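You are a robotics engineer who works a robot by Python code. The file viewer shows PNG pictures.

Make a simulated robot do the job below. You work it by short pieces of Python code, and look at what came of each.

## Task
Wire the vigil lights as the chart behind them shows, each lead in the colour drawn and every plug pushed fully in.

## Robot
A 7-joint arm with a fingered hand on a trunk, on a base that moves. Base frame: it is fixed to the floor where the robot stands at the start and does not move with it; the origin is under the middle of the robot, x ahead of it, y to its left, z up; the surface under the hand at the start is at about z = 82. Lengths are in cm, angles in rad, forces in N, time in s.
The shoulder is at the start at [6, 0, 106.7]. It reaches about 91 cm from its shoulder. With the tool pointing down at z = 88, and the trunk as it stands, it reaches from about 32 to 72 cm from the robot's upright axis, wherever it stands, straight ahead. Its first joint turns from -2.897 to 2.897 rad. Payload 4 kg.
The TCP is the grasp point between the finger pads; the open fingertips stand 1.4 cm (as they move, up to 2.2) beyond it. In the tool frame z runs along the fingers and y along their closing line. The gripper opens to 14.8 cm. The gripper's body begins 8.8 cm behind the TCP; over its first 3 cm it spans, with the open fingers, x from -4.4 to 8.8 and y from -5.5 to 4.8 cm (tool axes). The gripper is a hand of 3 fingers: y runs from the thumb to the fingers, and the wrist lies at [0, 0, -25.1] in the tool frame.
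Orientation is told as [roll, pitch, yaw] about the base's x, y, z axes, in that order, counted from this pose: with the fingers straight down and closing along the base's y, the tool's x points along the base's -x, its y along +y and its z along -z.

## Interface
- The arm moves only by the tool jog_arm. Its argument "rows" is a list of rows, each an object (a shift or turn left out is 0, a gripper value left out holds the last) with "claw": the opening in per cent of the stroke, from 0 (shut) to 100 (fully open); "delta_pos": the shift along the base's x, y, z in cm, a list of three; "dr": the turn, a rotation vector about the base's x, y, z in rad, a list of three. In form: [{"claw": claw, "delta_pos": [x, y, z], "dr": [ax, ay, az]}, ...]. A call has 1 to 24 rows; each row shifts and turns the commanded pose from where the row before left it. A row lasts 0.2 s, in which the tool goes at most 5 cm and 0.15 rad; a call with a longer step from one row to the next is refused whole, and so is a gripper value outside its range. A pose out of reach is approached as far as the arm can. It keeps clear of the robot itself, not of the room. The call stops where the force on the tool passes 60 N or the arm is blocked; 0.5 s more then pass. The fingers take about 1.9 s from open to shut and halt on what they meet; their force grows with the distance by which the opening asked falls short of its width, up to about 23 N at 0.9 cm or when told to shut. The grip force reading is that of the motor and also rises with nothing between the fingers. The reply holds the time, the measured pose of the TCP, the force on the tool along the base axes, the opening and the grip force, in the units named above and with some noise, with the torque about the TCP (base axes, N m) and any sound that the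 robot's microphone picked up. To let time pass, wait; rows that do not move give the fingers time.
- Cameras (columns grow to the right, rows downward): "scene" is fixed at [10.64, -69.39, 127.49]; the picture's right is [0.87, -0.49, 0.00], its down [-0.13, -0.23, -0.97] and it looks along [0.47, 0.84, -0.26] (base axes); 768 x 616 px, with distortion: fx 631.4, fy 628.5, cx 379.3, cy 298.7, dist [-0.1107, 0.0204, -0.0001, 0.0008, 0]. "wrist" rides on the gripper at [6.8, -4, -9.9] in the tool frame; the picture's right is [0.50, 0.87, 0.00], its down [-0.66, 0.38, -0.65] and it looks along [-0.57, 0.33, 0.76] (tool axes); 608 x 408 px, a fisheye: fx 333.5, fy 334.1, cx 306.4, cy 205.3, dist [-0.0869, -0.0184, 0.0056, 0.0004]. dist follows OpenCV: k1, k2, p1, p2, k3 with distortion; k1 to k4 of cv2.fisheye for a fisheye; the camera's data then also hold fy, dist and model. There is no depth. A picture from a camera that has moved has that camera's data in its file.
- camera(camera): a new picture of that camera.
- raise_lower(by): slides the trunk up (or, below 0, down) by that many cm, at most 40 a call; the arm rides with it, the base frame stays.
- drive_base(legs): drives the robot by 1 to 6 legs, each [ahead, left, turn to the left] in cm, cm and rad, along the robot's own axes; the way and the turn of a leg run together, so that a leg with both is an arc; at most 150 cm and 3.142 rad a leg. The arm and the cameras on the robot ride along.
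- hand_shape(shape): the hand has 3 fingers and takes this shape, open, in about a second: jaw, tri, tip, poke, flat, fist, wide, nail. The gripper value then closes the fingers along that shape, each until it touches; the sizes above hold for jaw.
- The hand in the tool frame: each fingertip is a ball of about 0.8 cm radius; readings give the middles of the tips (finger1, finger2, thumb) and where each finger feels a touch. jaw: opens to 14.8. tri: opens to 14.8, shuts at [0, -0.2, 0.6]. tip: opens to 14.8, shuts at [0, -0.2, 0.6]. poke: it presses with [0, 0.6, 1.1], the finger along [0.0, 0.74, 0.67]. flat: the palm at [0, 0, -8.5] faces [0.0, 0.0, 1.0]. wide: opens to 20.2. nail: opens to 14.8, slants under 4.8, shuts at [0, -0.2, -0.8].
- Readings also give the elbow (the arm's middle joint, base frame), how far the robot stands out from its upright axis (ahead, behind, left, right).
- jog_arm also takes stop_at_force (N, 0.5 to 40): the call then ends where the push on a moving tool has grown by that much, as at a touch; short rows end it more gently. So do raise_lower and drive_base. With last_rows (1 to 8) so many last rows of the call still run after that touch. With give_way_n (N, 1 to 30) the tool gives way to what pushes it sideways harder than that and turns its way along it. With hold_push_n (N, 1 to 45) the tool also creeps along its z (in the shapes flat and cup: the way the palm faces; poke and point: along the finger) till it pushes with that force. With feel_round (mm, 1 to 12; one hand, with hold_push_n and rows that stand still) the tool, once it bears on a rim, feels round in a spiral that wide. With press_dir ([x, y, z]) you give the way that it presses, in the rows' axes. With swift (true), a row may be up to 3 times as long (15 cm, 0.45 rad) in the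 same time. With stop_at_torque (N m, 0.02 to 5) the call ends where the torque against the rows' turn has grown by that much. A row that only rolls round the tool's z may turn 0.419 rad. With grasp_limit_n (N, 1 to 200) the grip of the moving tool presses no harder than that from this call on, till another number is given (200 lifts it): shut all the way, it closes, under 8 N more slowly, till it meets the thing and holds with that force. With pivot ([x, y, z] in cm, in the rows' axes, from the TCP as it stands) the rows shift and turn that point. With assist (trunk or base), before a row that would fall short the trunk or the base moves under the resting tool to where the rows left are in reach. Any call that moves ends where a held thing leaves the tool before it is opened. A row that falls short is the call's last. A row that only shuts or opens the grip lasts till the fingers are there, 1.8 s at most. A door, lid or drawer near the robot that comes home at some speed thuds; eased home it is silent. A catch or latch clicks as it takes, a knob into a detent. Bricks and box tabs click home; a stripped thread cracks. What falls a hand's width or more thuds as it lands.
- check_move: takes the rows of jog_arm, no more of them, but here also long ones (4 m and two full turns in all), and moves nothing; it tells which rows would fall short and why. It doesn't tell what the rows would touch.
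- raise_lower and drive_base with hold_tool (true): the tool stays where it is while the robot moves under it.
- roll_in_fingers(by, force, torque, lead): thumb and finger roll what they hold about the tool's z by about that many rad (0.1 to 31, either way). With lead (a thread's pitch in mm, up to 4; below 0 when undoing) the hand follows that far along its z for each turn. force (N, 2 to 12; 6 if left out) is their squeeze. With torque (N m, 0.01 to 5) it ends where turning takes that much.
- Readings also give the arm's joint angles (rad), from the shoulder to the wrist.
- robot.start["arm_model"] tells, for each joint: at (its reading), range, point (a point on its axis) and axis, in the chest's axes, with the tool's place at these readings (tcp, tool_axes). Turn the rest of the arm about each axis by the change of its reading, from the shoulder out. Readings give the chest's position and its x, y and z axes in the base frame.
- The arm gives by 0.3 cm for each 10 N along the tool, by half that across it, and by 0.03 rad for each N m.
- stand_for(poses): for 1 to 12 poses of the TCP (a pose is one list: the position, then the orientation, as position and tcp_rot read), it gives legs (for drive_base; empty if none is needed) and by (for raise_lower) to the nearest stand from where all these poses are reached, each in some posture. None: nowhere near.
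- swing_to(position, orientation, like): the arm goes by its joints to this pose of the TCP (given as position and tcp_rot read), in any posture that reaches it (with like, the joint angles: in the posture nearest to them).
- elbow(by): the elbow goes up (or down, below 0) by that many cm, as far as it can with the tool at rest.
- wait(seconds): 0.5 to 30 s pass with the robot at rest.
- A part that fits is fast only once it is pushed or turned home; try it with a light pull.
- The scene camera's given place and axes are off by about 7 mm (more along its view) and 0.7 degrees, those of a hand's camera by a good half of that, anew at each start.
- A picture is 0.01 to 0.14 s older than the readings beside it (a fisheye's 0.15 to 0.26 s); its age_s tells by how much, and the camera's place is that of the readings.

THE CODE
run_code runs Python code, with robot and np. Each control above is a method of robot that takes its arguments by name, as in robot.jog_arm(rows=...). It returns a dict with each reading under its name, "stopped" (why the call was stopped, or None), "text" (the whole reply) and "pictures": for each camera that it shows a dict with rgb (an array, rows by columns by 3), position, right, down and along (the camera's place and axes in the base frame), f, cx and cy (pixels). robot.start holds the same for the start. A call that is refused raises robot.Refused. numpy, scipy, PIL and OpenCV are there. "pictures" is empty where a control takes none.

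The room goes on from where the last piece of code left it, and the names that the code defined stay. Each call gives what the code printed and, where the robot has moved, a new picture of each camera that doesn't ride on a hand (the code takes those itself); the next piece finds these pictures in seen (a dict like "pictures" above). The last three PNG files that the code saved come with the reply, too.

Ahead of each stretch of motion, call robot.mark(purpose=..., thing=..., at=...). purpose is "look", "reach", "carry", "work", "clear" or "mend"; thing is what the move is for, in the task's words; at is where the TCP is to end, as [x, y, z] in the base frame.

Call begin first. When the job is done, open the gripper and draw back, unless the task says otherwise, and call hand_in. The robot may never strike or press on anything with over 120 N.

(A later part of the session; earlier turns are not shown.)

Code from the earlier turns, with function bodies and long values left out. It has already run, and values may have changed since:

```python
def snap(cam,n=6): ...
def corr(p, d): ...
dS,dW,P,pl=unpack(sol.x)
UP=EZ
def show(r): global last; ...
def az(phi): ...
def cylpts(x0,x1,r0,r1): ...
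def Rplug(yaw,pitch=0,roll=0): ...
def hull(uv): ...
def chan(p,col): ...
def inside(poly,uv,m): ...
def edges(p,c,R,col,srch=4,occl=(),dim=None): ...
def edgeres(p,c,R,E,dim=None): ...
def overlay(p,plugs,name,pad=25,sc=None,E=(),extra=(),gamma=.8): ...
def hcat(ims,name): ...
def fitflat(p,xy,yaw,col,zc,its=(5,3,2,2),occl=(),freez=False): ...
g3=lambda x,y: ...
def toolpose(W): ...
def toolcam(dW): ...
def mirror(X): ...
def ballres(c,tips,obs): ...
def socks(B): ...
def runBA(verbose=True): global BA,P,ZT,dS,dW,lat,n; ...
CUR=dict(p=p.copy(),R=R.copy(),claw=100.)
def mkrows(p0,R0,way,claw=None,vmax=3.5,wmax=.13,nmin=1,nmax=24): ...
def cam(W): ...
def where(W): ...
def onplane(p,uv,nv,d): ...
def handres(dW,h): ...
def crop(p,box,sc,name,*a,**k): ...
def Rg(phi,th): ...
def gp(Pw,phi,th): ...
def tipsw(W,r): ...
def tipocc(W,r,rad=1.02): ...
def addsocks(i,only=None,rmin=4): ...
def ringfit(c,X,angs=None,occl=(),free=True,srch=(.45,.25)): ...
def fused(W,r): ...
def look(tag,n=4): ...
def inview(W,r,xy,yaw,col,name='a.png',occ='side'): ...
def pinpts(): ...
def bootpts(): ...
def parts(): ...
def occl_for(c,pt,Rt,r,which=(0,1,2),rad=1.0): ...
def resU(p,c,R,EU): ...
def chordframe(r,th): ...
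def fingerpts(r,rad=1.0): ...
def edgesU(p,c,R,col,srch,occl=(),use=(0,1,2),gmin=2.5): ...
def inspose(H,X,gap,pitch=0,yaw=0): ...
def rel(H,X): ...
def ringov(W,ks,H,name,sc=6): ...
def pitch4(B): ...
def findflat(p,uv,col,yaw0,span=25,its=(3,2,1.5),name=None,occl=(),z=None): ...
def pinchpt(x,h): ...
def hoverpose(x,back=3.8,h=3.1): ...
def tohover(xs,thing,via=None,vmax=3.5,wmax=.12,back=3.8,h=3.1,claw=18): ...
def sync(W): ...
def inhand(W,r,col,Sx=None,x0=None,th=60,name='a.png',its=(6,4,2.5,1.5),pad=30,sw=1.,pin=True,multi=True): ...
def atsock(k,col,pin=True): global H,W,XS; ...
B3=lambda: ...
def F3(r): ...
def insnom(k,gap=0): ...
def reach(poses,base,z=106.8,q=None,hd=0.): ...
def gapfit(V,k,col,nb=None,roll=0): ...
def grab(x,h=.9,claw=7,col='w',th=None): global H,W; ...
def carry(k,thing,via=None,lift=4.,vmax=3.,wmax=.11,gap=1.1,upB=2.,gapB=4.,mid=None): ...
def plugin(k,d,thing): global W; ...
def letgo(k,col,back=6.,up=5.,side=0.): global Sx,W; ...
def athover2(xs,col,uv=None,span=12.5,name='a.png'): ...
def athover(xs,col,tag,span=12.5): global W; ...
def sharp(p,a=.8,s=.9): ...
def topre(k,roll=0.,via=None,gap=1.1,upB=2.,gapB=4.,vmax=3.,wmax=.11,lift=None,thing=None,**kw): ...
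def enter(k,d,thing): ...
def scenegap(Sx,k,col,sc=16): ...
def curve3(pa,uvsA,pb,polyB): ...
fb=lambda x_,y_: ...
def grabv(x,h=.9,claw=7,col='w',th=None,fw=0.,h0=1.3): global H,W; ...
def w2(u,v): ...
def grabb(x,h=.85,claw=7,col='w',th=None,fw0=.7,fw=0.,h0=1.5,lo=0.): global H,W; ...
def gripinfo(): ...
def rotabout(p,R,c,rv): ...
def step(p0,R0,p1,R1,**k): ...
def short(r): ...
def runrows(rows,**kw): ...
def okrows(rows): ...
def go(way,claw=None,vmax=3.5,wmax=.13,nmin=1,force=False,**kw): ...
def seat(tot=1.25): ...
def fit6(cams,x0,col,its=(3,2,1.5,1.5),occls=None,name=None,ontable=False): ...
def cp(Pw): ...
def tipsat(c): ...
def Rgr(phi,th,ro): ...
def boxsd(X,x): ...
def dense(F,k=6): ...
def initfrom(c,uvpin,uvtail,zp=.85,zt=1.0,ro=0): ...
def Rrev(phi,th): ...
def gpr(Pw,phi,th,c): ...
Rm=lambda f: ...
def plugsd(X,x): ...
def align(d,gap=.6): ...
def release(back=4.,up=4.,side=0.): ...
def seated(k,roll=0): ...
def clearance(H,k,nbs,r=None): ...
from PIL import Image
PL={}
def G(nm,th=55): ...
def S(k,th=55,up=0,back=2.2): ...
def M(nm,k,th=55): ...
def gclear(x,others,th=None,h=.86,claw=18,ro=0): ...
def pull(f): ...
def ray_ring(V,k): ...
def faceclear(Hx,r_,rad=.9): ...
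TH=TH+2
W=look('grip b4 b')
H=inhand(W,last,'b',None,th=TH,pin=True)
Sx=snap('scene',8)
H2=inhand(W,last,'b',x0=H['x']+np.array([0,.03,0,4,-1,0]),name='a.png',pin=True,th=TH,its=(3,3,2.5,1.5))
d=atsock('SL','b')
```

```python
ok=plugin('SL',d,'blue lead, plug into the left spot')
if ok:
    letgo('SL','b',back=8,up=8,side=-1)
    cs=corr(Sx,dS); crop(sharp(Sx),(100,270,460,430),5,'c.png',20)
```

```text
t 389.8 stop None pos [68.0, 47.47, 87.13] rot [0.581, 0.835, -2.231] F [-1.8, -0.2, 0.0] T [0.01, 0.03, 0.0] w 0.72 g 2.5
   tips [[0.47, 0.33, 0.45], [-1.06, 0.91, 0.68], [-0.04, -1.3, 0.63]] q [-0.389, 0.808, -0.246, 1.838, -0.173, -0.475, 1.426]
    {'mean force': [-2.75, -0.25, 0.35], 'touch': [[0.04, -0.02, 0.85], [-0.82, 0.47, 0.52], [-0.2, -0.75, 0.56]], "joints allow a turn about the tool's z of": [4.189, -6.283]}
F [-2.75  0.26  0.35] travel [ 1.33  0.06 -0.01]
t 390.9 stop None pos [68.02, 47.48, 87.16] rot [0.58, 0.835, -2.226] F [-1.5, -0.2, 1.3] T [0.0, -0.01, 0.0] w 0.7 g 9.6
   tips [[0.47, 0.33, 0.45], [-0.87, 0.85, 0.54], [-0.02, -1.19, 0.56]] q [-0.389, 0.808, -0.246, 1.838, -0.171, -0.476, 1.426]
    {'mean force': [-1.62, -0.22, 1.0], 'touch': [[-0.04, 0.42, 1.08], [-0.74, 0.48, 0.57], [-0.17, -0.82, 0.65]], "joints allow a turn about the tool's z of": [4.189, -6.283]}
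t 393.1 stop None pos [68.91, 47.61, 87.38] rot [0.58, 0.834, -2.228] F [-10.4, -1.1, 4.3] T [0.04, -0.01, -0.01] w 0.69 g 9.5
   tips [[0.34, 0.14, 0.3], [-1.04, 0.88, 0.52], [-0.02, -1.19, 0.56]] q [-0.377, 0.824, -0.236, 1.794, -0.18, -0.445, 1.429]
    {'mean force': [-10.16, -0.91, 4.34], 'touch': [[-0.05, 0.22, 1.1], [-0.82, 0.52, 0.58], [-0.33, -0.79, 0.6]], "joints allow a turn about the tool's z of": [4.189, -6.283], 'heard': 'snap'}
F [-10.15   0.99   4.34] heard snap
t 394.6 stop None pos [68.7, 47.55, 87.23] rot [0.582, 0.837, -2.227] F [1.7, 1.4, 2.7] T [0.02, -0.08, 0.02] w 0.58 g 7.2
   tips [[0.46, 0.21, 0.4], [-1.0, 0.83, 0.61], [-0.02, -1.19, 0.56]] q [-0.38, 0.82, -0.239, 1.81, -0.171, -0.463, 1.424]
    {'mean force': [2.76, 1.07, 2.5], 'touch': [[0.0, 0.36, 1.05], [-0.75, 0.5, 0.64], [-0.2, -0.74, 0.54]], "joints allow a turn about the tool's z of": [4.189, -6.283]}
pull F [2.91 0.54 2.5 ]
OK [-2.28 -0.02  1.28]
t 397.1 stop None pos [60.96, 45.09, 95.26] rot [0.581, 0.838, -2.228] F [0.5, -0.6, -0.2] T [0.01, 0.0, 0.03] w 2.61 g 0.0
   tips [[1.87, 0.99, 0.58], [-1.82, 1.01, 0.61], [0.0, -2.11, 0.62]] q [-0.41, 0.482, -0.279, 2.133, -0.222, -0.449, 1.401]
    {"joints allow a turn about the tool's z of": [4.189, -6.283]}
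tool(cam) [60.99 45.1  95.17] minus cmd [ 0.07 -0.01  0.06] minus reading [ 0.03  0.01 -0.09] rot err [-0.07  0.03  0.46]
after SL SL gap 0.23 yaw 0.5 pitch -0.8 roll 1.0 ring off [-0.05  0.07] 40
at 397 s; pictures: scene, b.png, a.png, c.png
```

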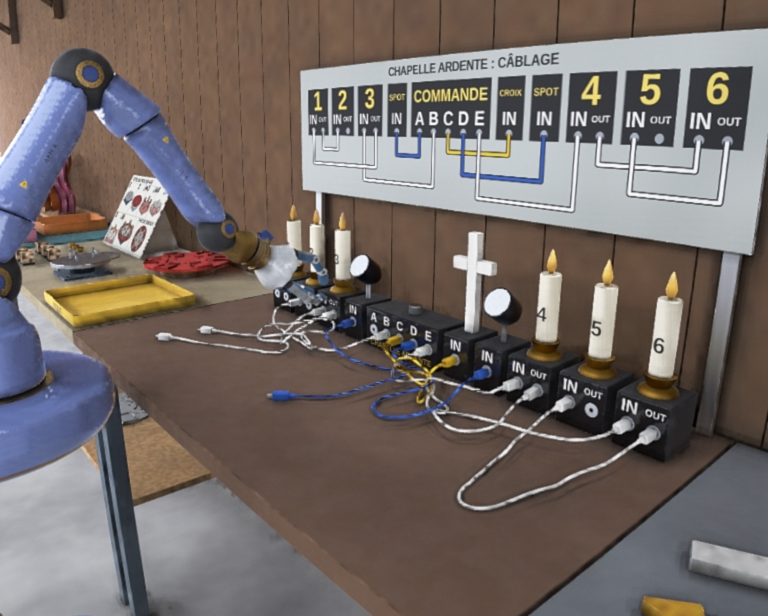

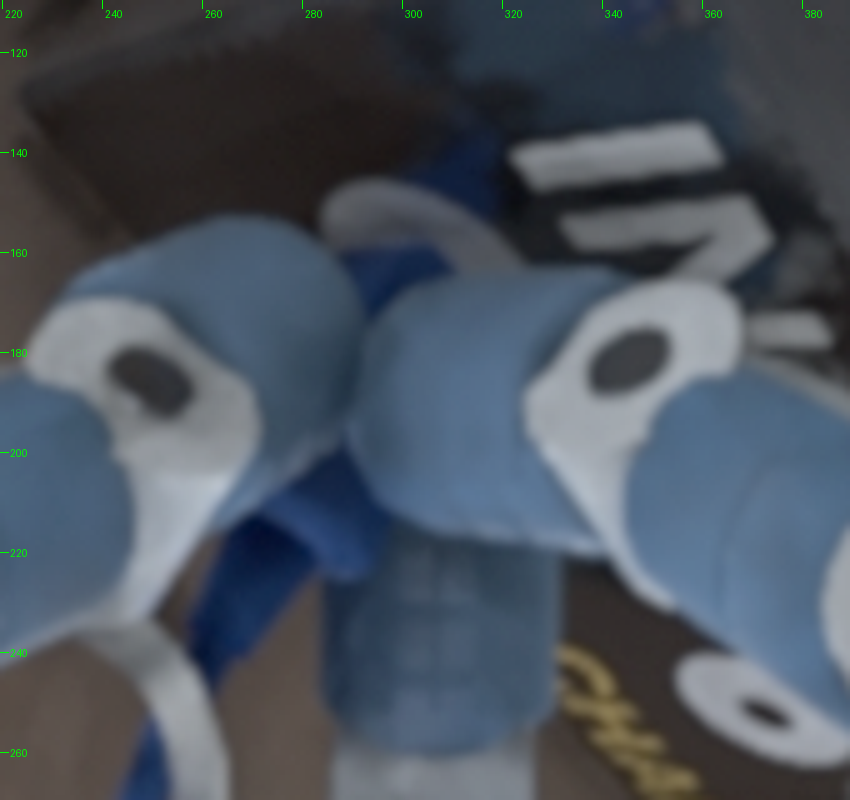

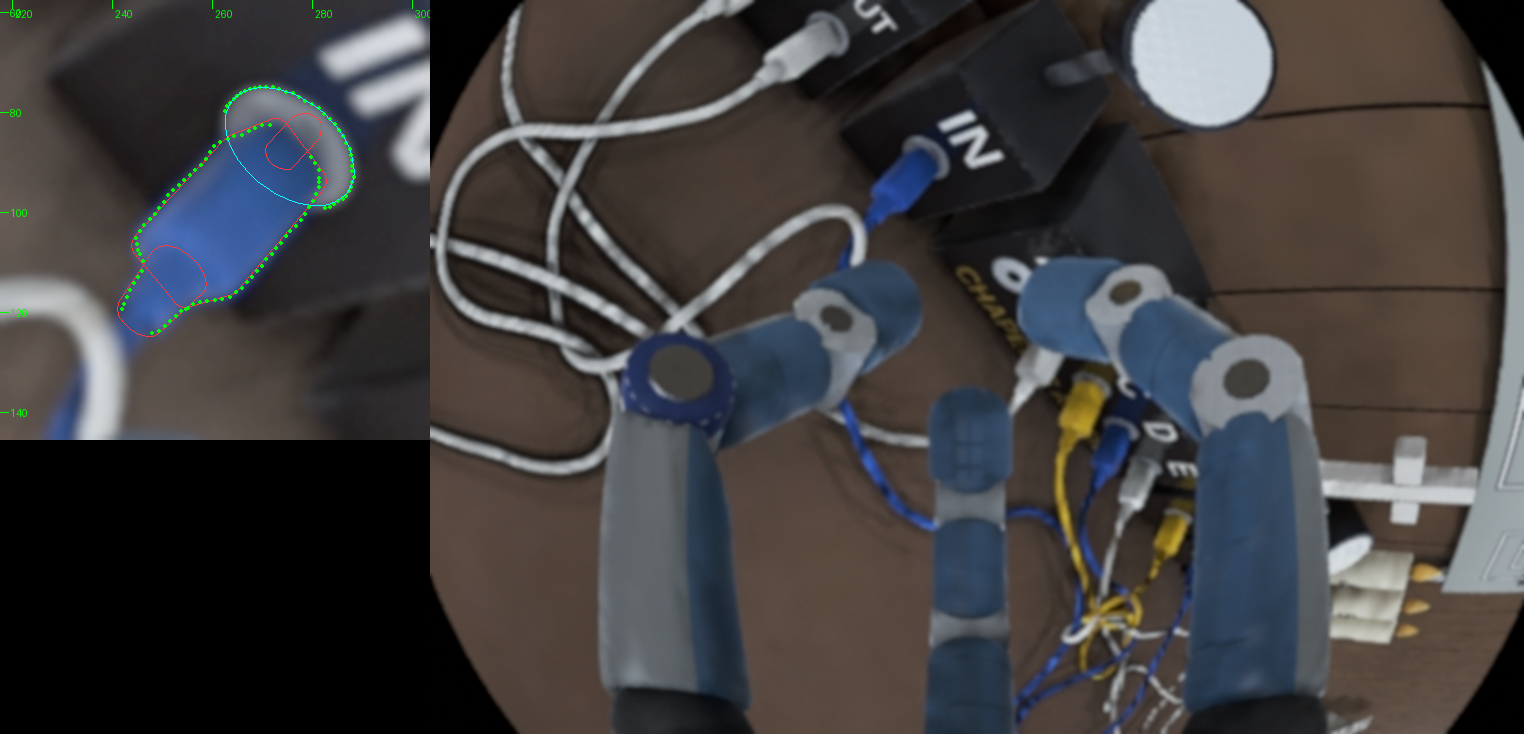

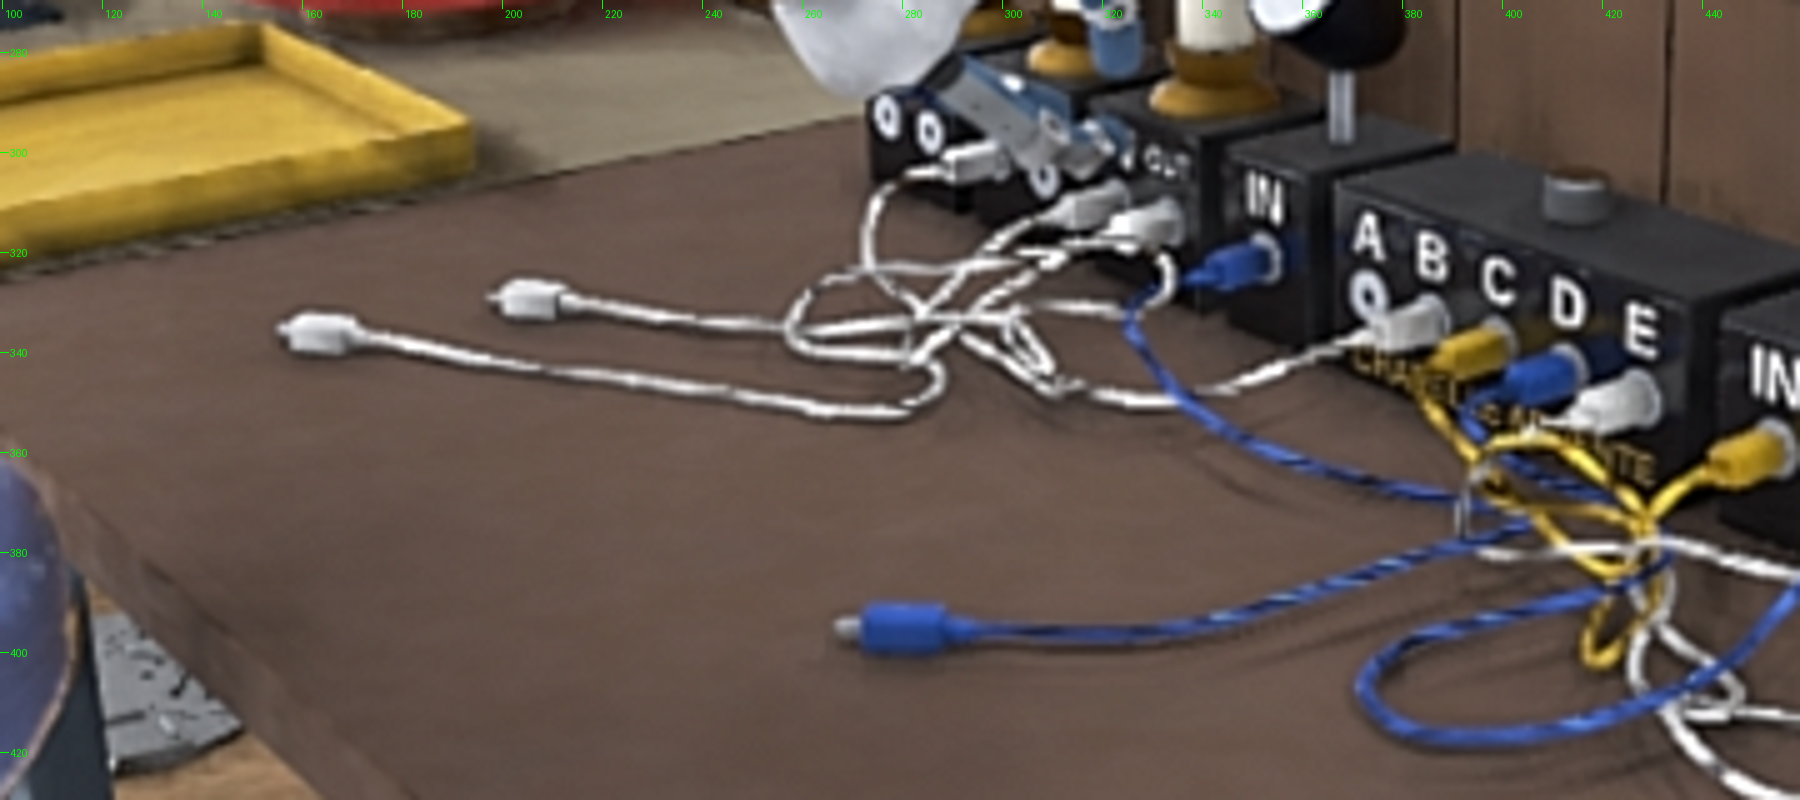

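```python
ims=[]
for nm,uv,col,yw in [('b3',(280.5,395),'b',152),('8n',(205.5,329),'w',135),('7n',(164,336),'w',135)]:
    PL[nm],im=findflat(cs,uv,col,yw,span=12.5,its=(2,1.5,1)); ims.append(im.resize((600,int(600*im.height/im.width))))
hcat(ims,'a.png')
xs=PL['b3']
for th in (48,50,53,56):
    TH=th; pH,RH=hoverpose(xs,2.6,3.6); p_,R_=gp(pinchpt(xs,.88),xs[2],th)
    rows=mkrows(CUR['p'],CUR['R'],[gp([54,34,95],80,th),(pH+UP*3,RH),(pH,RH),(p_,R_)]); print(th,okrows(rows))
```

```text
plug [ 45.48  25.76 152.  ] score 55/64 rms 0.26
plug [ 43.93  67.33 134.9 ] score 38/42 rms 0.20
plug [ 34.45  67.07 141.03] score 44/49 rms 0.22
48 True
CHECK: would fall short: row 19 (row 19: joint 5, 6 at its end (1 is at the shoulder); short by 1.4 cm and 0.14 rad; another posture of the arm reaches the last pose; with assist the robot looks for a place from which the rows are in reach)
fingertips at the last pose, as now bent (base frame): [[44.2, 26.4, 85.1], [46.8, 27.0, 82.7], [45.1, 23.8, 82.8]]
50 False
CHECK: would fall short: row 18, 19, 20 (row 18: joint 5, 6 at its end (1 is at the shoulder); short by 1.1 cm and 0.122 rad; another posture of the arm reaches the last pose; with assist the robot looks for a place from which the rows are in reach)
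fingertips at the last pose, as now bent (base frame): [[44.3, 26.2, 85.2], [46.9, 26.9, 82.7], [45.1, 23.8, 82.7]]
53 False
CHECK: would fall short: row 17, 18, 19, 20 (row 17: joint 5, 6 at its end (1 is at the shoulder); short by 0.7 cm and 0.07 rad; no clear posture reaches the last pose from here; it does with the base 10.0 cm ahead and 0.0 to the left; it does with the tool turned by [-0.035, -0.227, -0.105] rad about the base axes; with assist the robot looks for a place from which the rows are in reach)
fingertips at the last pose, as now bent (base frame): [[44.4, 26.3, 85.3], [46.8, 27.1, 82.7], [45.1, 23.9, 82.7]]
56 False
at 397 s; pictures: scene, a.png
```

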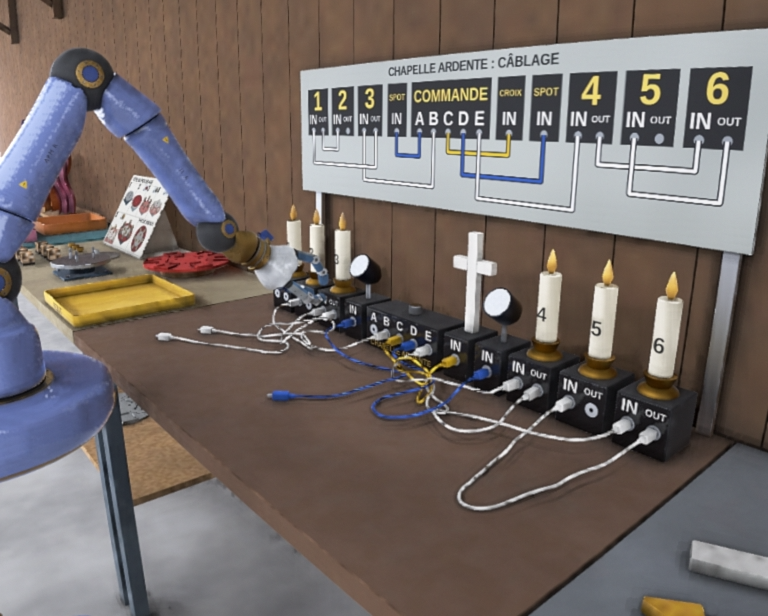

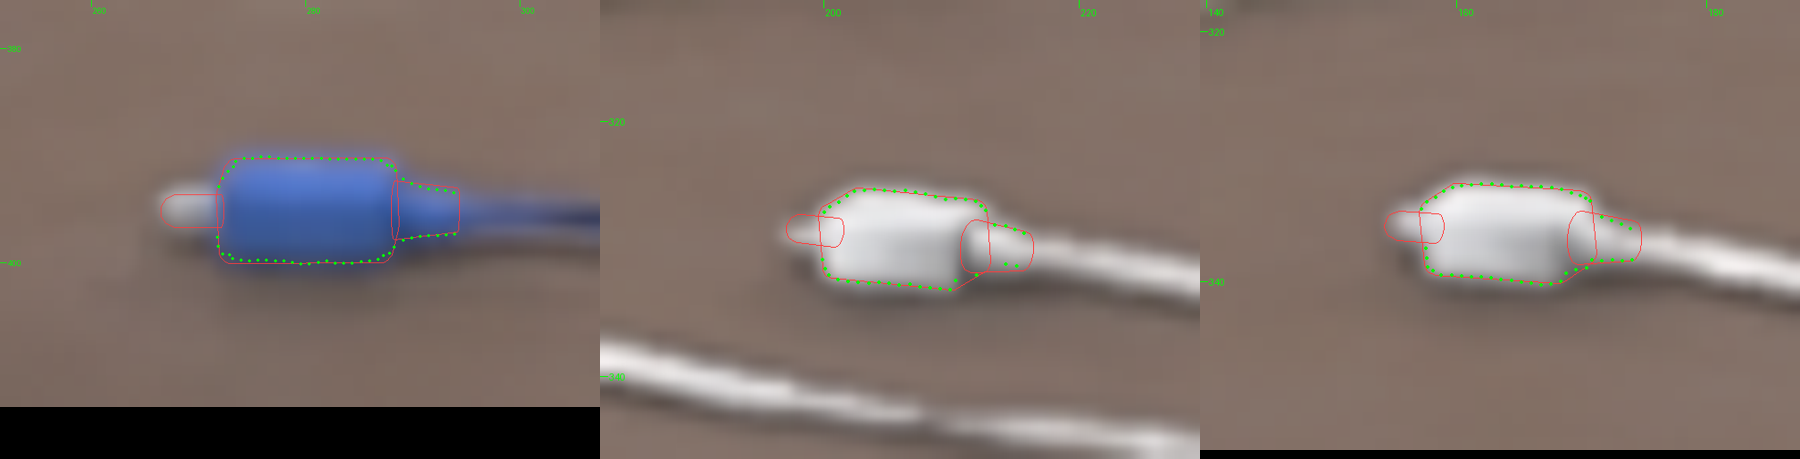

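```python
TH=55
xs=PL['8n']+np.array([0,.15,0])
r=tohover(xs,'white lead from candle 2 IN, free plug',via=[gp([53,58,94.5],70,TH)],h=3.7,back=2.8)
x=athover(xs,'w','hover 8n')
```

```text
t 401.7 stop None pos [46.28, 65.2, 86.61] rot [0.616, 0.793, -0.008] F [0.8, 0.5, -0.3] T [0.01, -0.01, -0.01] w 2.62 g 0.1
   tips [[1.87, 0.99, 0.58], [-1.82, 1.01, 0.61], [0.0, -2.11, 0.62]] q [-0.257, 1.127, 0.024, 1.094, -2.367, -1.534, 1.827]
    {"joints allow a turn about the tool's z of": [1.222, -5.061]}
tool(cam) [46.26 65.09 86.61] minus cmd [-0.06  0.01 -0.13] minus reading [-0.02 -0.11 -0.  ] rot err [-0.15  0.26 -0.27]
plug [ 44.05  67.46 135.93] score 52/67 rms 0.34
at 402 s; pictures: scene, a.png
```

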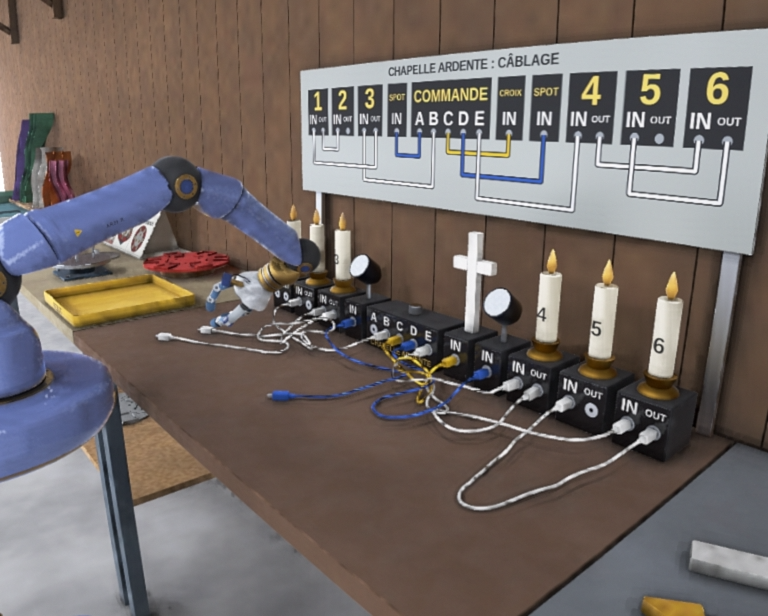

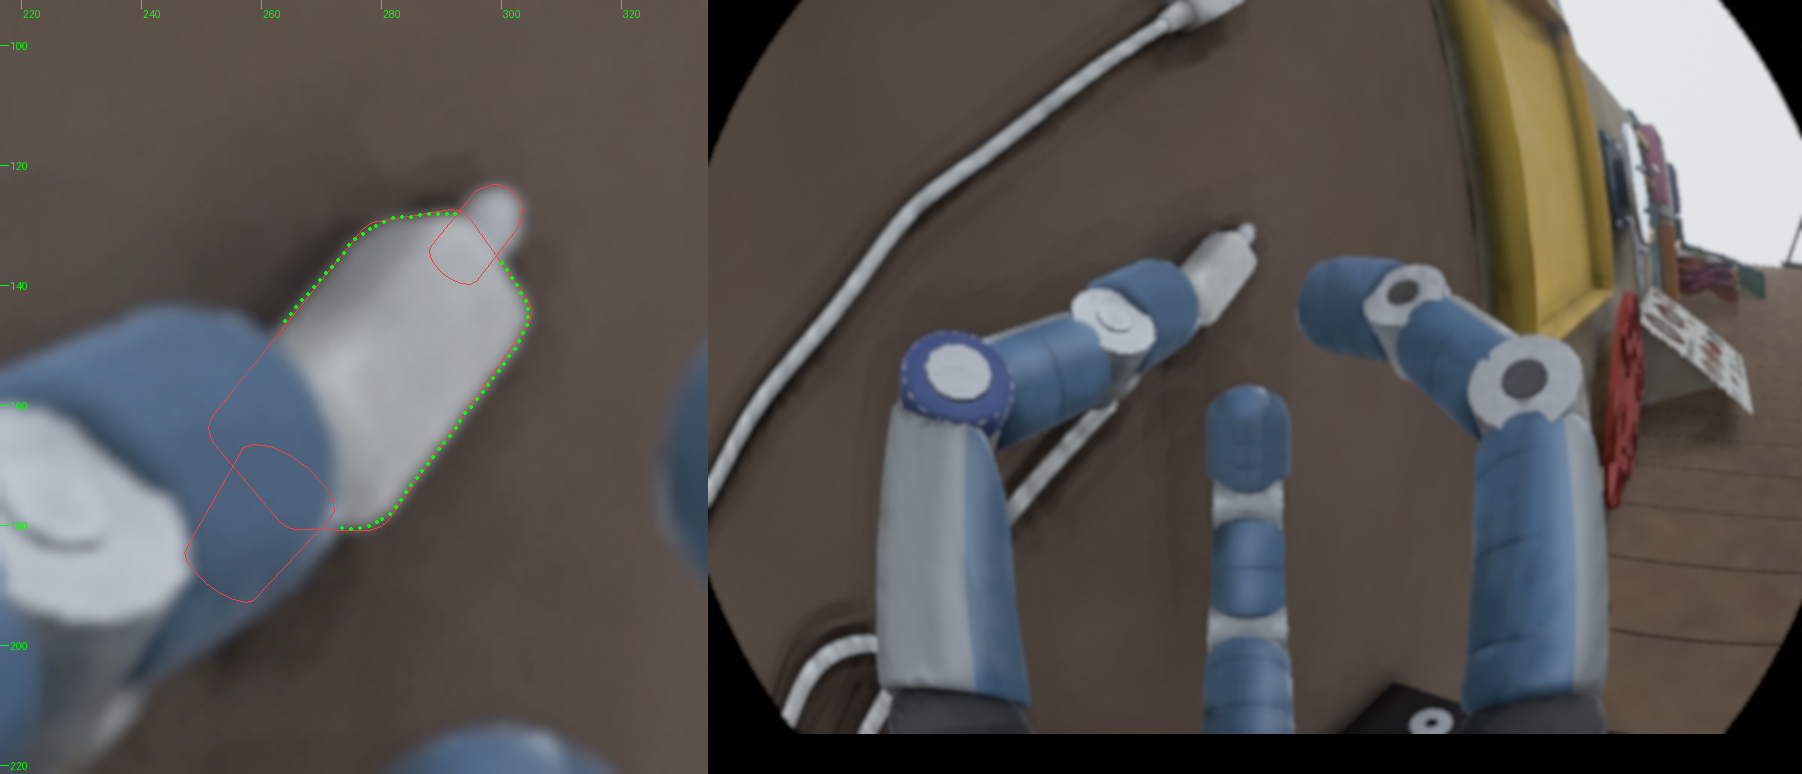

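```python
r=grabv(x,h=.88,claw=4.0,col='w',fw=0.); gripinfo()
H=inhand(W,last,'w',None,th=TH,pin=True,x0=H['x'])
print(clearance(dict(H,roll=-5),'1O',['2I']))
Sx=snap('scene',12); cs=corr(Sx,dS); crop(sharp(Sx,1.0,.9),(245,295,365,365),14,'b.png',10)
```

```text
t 404.8 stop None pos [44.33, 67.04, 83.95] rot [0.621, 0.783, 0.023] F [0.7, -0.4, 0.0] T [-0.02, 0.04, -0.02] w 1.21 g 8.6
   tips [[0.35, 0.14, 0.22], [-1.09, 0.93, 0.49], [0.01, -1.28, 0.64]] q [-0.297, 1.152, 0.03, 1.134, -2.354, -1.47, 1.785]
    {'mean force': [-0.08, -0.11, 0.06], 'touch': [[-0.11, 0.33, 0.9], [-0.98, 0.42, 0.5], [-0.25, -0.84, 0.55]], "joints allow a turn about the tool's z of": [1.222, -5.061]}
tool(cam) [44.34 67.01 83.93] minus cmd [-0.13 -0.05  0.01] minus reading [ 0.01 -0.03 -0.02] rot err [ 0.1  -0.33  0.09]
inhand [ 0.59  0.03 -0.37  2.   -4.91  0.12] sd [0.05 0.04 0.09 1.88 3.98 2.58] n [[30, 27]] score 52 rms 0.18
[43.9  67.61  0.79] [136.75   5.16  -5.08]
plug [43.9  67.61  0.79] [136.75   5.16  -5.08]
   f1 tip in plug [-0.45  0.08  1.3 ] touch [-0.02 -0.27  0.67]
   f2 tip in plug [-0.67 -1.24  0.32] touch [-0.73 -0.74  0.21]
   th tip in plug [-0.58  1.23  0.32] touch [-0.67  0.72  0.32]
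inhand [ 0.58  0.04 -0.38  3.22 -3.9   0.15] sd [0.04 0.04 0.06 1.1  1.61 2.4 ] n [[29, 27, 17]] score 67 rms 0.20
[[np.float64(1.9), 'face 0.74'], [np.float64(1.88), 'face -0.32']]
at 405 s; pictures: scene, a.png, b.png
```

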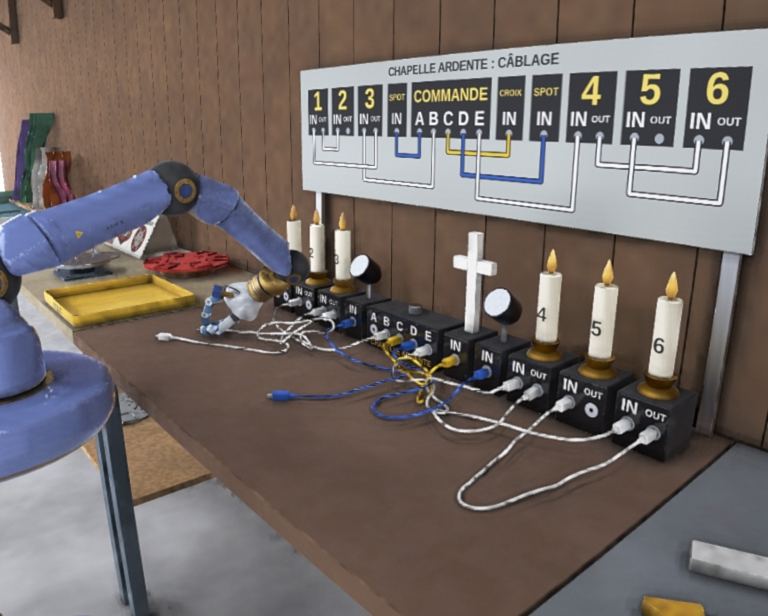

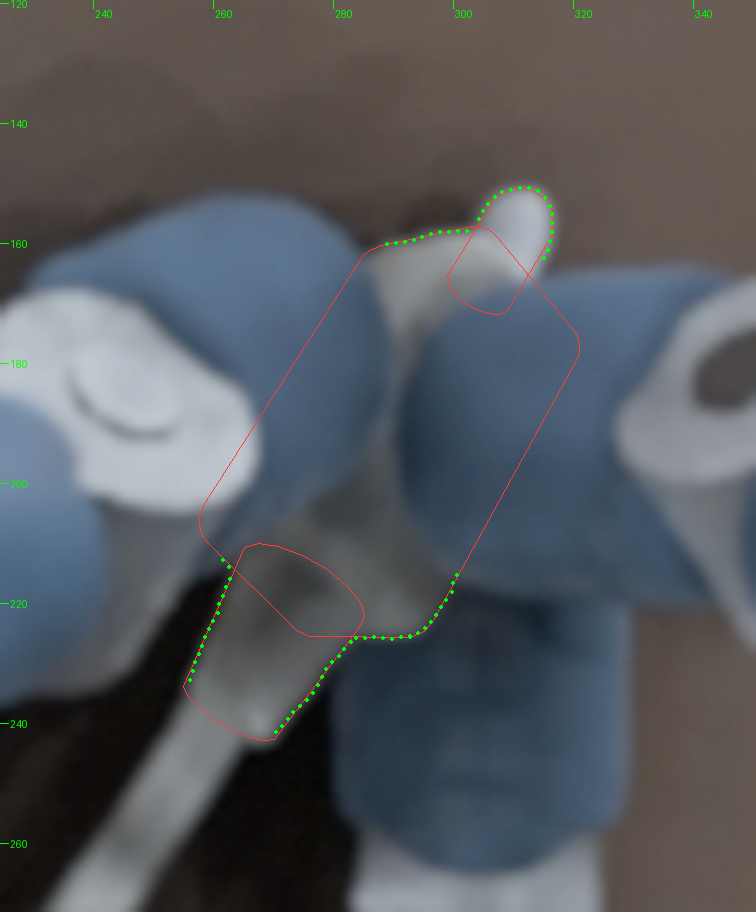

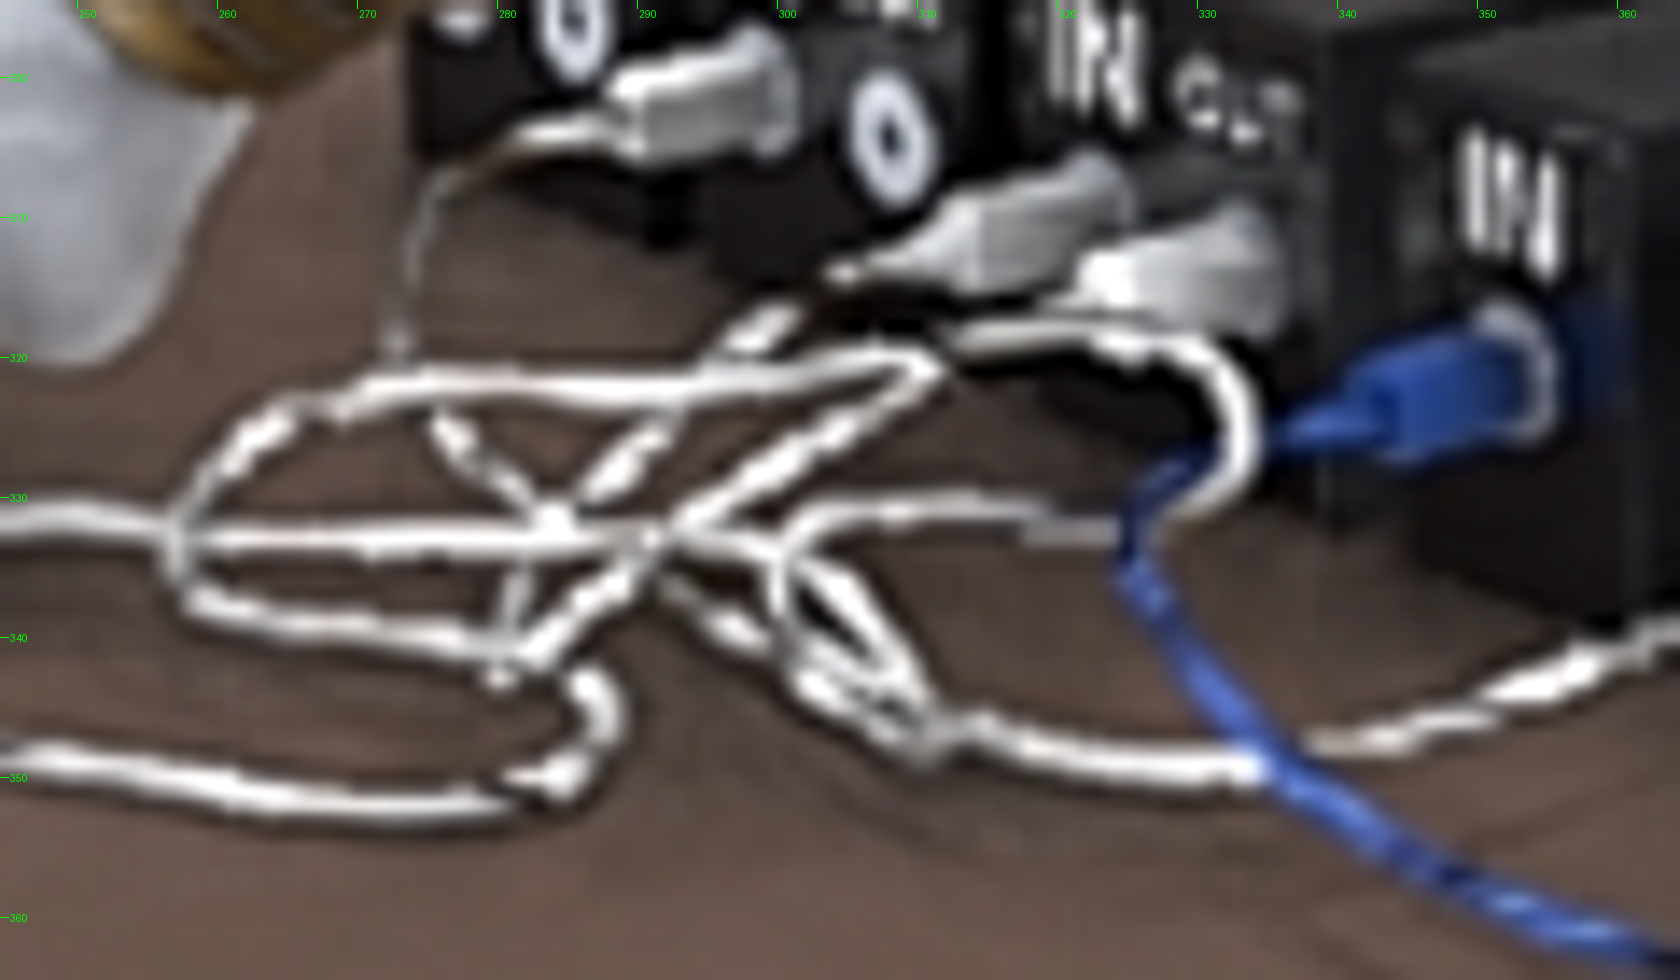

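```python
pA,_=inspose(dict(H,roll=-5),P['1O'],-.95)
robot.mark(purpose='carry',thing='white lead from candle 2 IN, plug to candle 1 OUT',at=pA.tolist())
rows=[dict(delta_pos=[0,0,.4]),dict(delta_pos=[0,0,.9])]+mkrows(CUR['p']+UP*1.3,CUR['R'],[(CUR['p']+UP*2.4,CUR['R']),gp([50,70.5,87],108,TH),gp([56.3,77.8,87.8],78,TH)],vmax=2.,wmax=.11)
assert okrows(rows) and len(rows)<=24
r=runrows(rows,stop_at_force=5)
W=look('pull 8n'); where(W)
H=inhand(W,last,'w',None,th=TH,pin=True,x0=H['x']); gripinfo()
Sx=snap('scene',8); crop(sharp(Sx),(130,270,400,400),6,'b.png',20)
```

```text
t 412.8 stop None pos [56.25, 77.94, 88.93] rot [0.621, 0.788, -0.996] F [0.2, -1.2, 0.6] T [0.01, 0.0, -0.01] w 1.18 g 12.0
   tips [[0.3, 0.23, 0.1], [-1.22, 0.74, 0.63], [0.01, -1.28, 0.64]] q [-0.37, 0.923, 0.11, 1.45, -1.712, -0.651, 2.072]
    {'touch': [[0.02, -0.24, 0.67], [-0.98, 0.24, 0.56], [-0.28, -0.93, 0.6]], "joints allow a turn about the tool's z of": [0.873, -5.76]}
tool(cam) [56.21 77.85 88.91] minus cmd [-0.09  0.05  0.06] minus reading [-0.04 -0.09 -0.02] rot err [-0.12  0.04 -0.25]
inhand [ 0.54 -0.   -0.31  1.24 -3.87 -1.07] sd [0.04 0.04 0.05 1.01 1.3  2.74] n [[26, 28, 18]] score 63 rms 0.20
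plug [56.43 78.5   5.71] [78.1   3.99 -0.1 ]
   f1 tip in plug [-0.48  0.02  1.43] touch [-0.24  0.29  0.73]
   f2 tip in plug [-0.58 -1.18  0.25] touch [-0.66 -0.62  0.25]
   th tip in plug [-0.53  1.19  0.3 ] touch [-0.61  0.74  0.25]
at 416 s; pictures: scene, a.png, b.png
```

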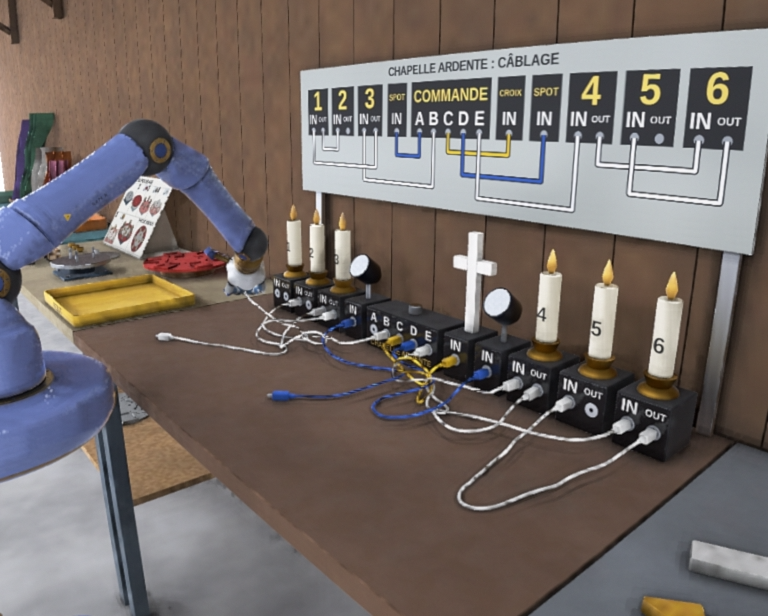

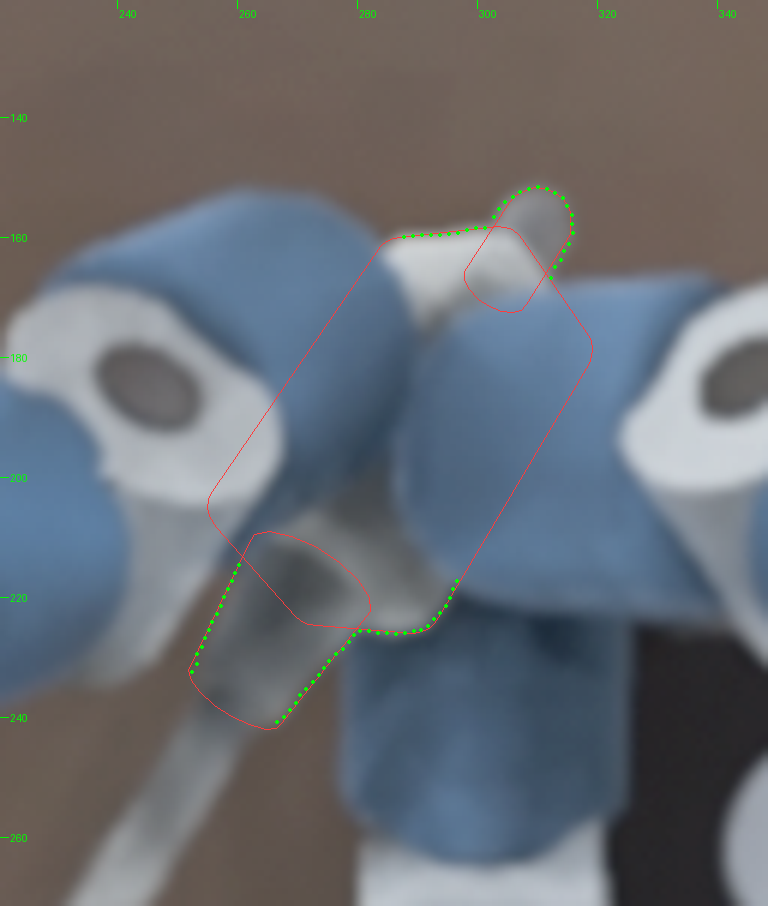

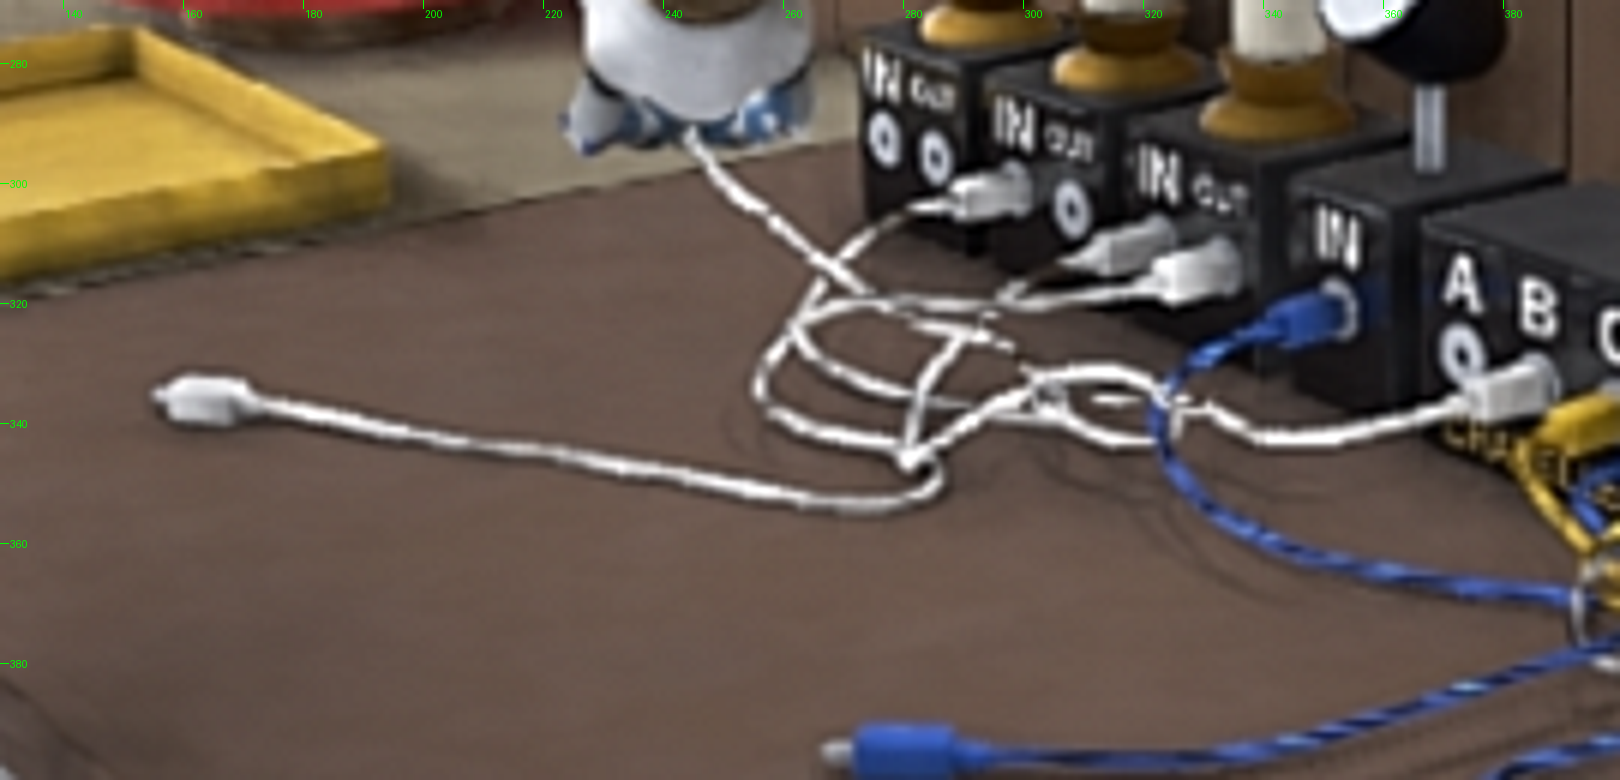

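```python
r=topre('1O',roll=-4,upB=0.8,gapB=3.2,vmax=2.2,wmax=.12)
d=atsock('1O','w'); gripinfo()
```

```text
t 419.0 stop None pos [61.65, 73.95, 87.16] rot [0.756, 0.774, -2.076] F [-0.3, 0.3, -0.4] T [0.0, 0.0, 0.04] w 1.19 g 12.1
   tips [[0.36, 0.17, -0.03], [-1.22, 0.74, 0.63], [0.01, -1.28, 0.64]] q [-1.318, 1.169, -0.867, 1.529, 0.738, -0.073, 1.246]
    {'touch': [[-0.26, -0.19, 0.39], [-1.02, 0.53, 0.62], [-0.2, -0.81, 0.55]], "joints allow a turn about the tool's z of": [2.793, -6.283]}
tool(cam) [61.62 73.88 87.21] minus cmd [-0.2   0.02  0.07] minus reading [-0.03 -0.07  0.05] rot err [-0.34  0.35  0.03]
inhand [ 0.55  0.   -0.29  2.05 -2.28 -1.45] sd [0.04 0.04 0.05 1.17 1.47 3.09] n [[25, 28, 20]] score 59 rms 0.25
ring off [-0.02 -0.08] R 1.140 rms 0.012
tip rel (in,left,up) [-1.28  0.11  0.21] yaw err 0.9 pitch 1.1 roll -4.8
plug [62.4  73.87  4.08] [11.61 -1.13 -4.81]
   f1 tip in plug [-0.55  0.1   1.52] touch [-0.58  0.11  0.69]
   f2 tip in plug [-0.6  -1.17  0.24] touch [-0.57 -0.89  0.3 ]
   th tip in plug [-0.52  1.19  0.3 ] touch [-0.58  0.68  0.39]
at 419 s; pictures: scene, a.png
```

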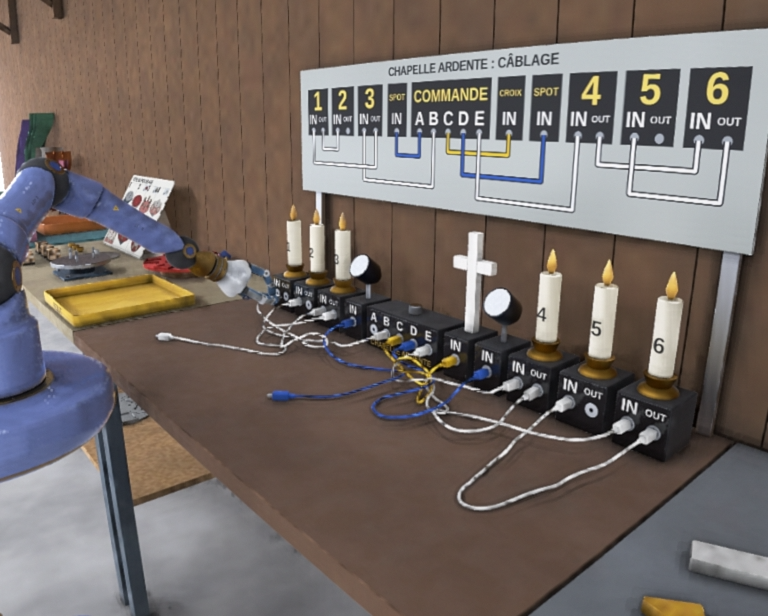

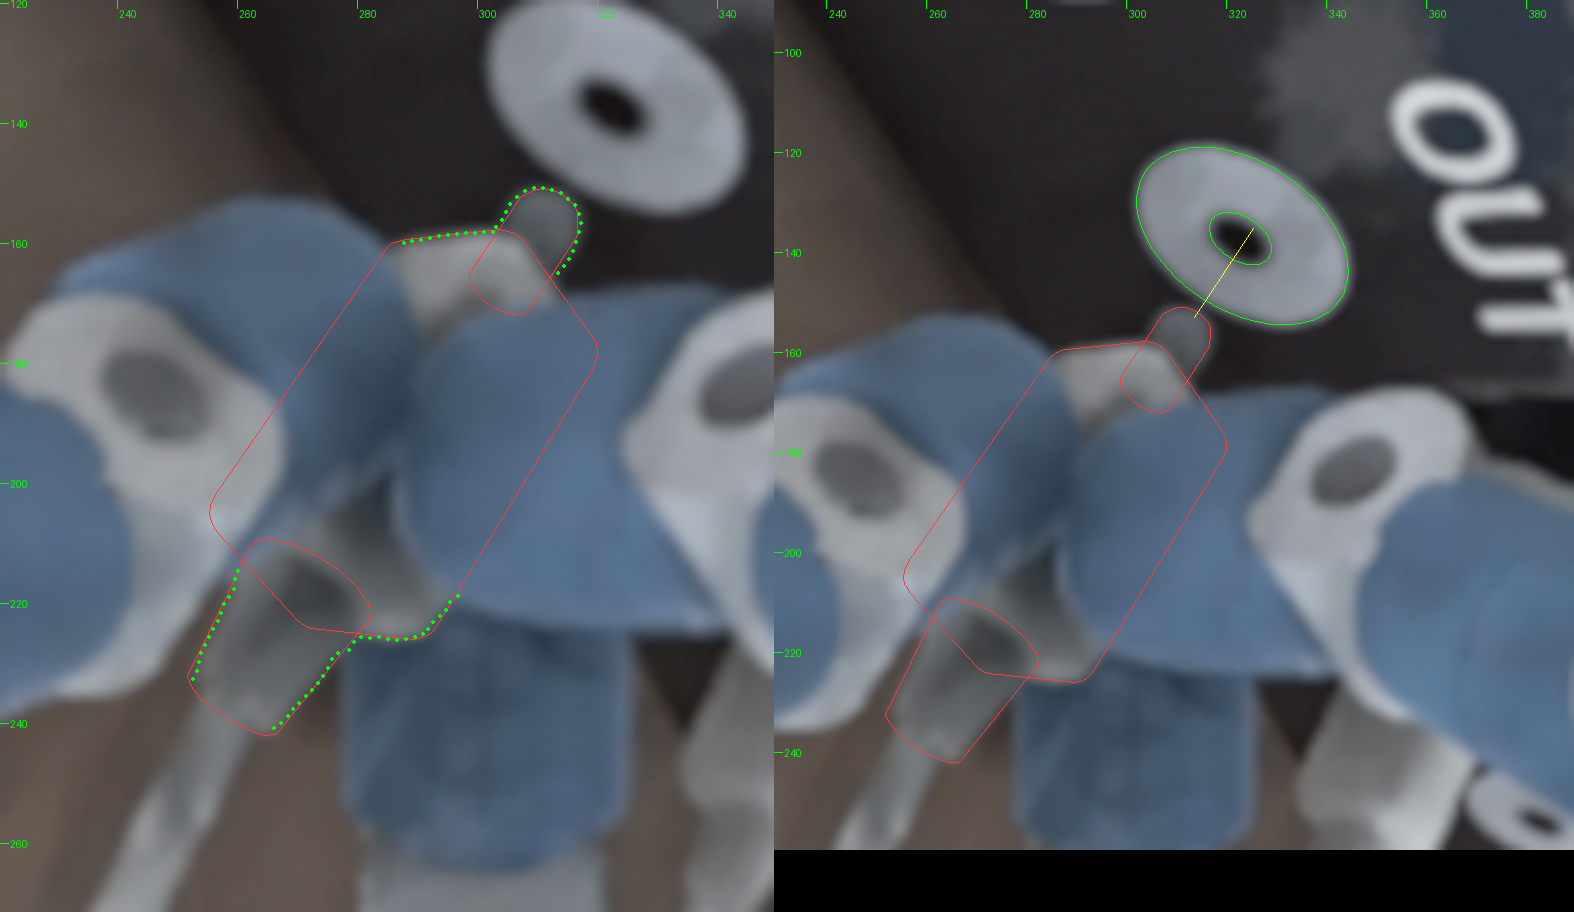

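```python
ok=plugin('1O',np.array([-1.24,.08,.17]),'white lead, plug into candle 1 OUT')
if ok:
    letgo('1O','w',back=8,up=6,side=0)
    cs=corr(Sx,dS); crop(sharp(Sx),(100,270,460,430),5,'c.png',20)
```

```text
t 421.4 stop None pos [63.07, 74.13, 87.12] rot [0.753, 0.775, -2.073] F [-3.8, -0.7, 0.0] T [0.01, -0.03, 0.04] w 1.14 g 12.2
   tips [[0.25, 0.18, -0.05], [-1.22, 0.74, 0.63], [0.01, -1.28, 0.64]] q [-1.285, 1.196, -0.869, 1.473, 0.74, -0.051, 1.244]
    {'mean force': [-2.9, 0.13, 0.54], 'touch': [[-0.04, -0.05, 0.82], [-1.0, 0.35, 0.59], [-0.1, -0.9, 0.64]], "joints allow a turn about the tool's z of": [2.793, -6.283]}
F [-2.83  0.67  0.54] travel [ 1.43 -0.09 -0.04]
t 423.9 stop None pos [63.8, 74.38, 87.12] rot [0.752, 0.773, -2.078] F [-10.2, -2.3, 3.4] T [-0.02, 0.08, -0.01] w 1.24 g 12.4
   tips [[0.2, 0.16, -0.03], [-1.21, 0.7, 0.53], [0.06, -1.34, 0.44]] q [-1.269, 1.215, -0.883, 1.428, 0.747, -0.019, 1.246]
    {'mean force': [-10.73, -2.65, 3.51], 'touch': [[-0.07, -0.12, 0.8], [-0.92, 0.27, 0.49], [-0.39, -0.87, 0.6]], "joints allow a turn about the tool's z of": [2.793, -6.283], 'heard': 'snap'}
F [-11.04  -0.61   3.51] heard snap
t 425.4 stop None pos [63.8, 74.26, 87.14] rot [0.756, 0.778, -2.072] F [0.6, 1.6, 2.8] T [0.02, -0.04, 0.04] w 1.2 g 12.2
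   tips [[0.16, 0.21, 0.07], [-1.24, 0.85, 0.41], [0.0, -1.39, 0.62]] q [-1.274, 1.208, -0.878, 1.443, 0.747, -0.037, 1.244]
    {'mean force': [0.89, 2.1, 2.34], 'touch': [[-0.13, 0.1, 0.79], [-1.01, 0.28, 0.46], [-0.21, -0.9, 0.57]], "joints allow a turn about the tool's z of": [2.793, -6.283]}
pull F [1.26 1.9  2.34]
OK [-2.16  0.18  1.16]
t 428.1 stop None pos [55.76, 72.66, 92.96] rot [0.754, 0.777, -2.074] F [0.7, 0.1, -0.2] T [0.01, 0.0, 0.0] w 2.69 g 0.1
   tips [[1.77, 1.11, 0.65], [-1.82, 0.94, 0.55], [0.05, -2.11, 0.62]] q [-1.51, 0.983, -0.955, 1.778, 0.735, -0.08, 1.208]
    {"joints allow a turn about the tool's z of": [2.618, -6.283]}
tool(cam) [55.75 72.67 93.03] minus cmd [-0.19 -0.01  0.06] minus reading [-0.01  0.01  0.07] rot err [-0.23  0.17  0.07]
after 1O 1O gap 0.20 yaw 0.1 pitch -0.1 roll 3.5 ring off [-0.    0.01] 36
at 428 s; pictures: scene, b.png, a.png, c.png
```

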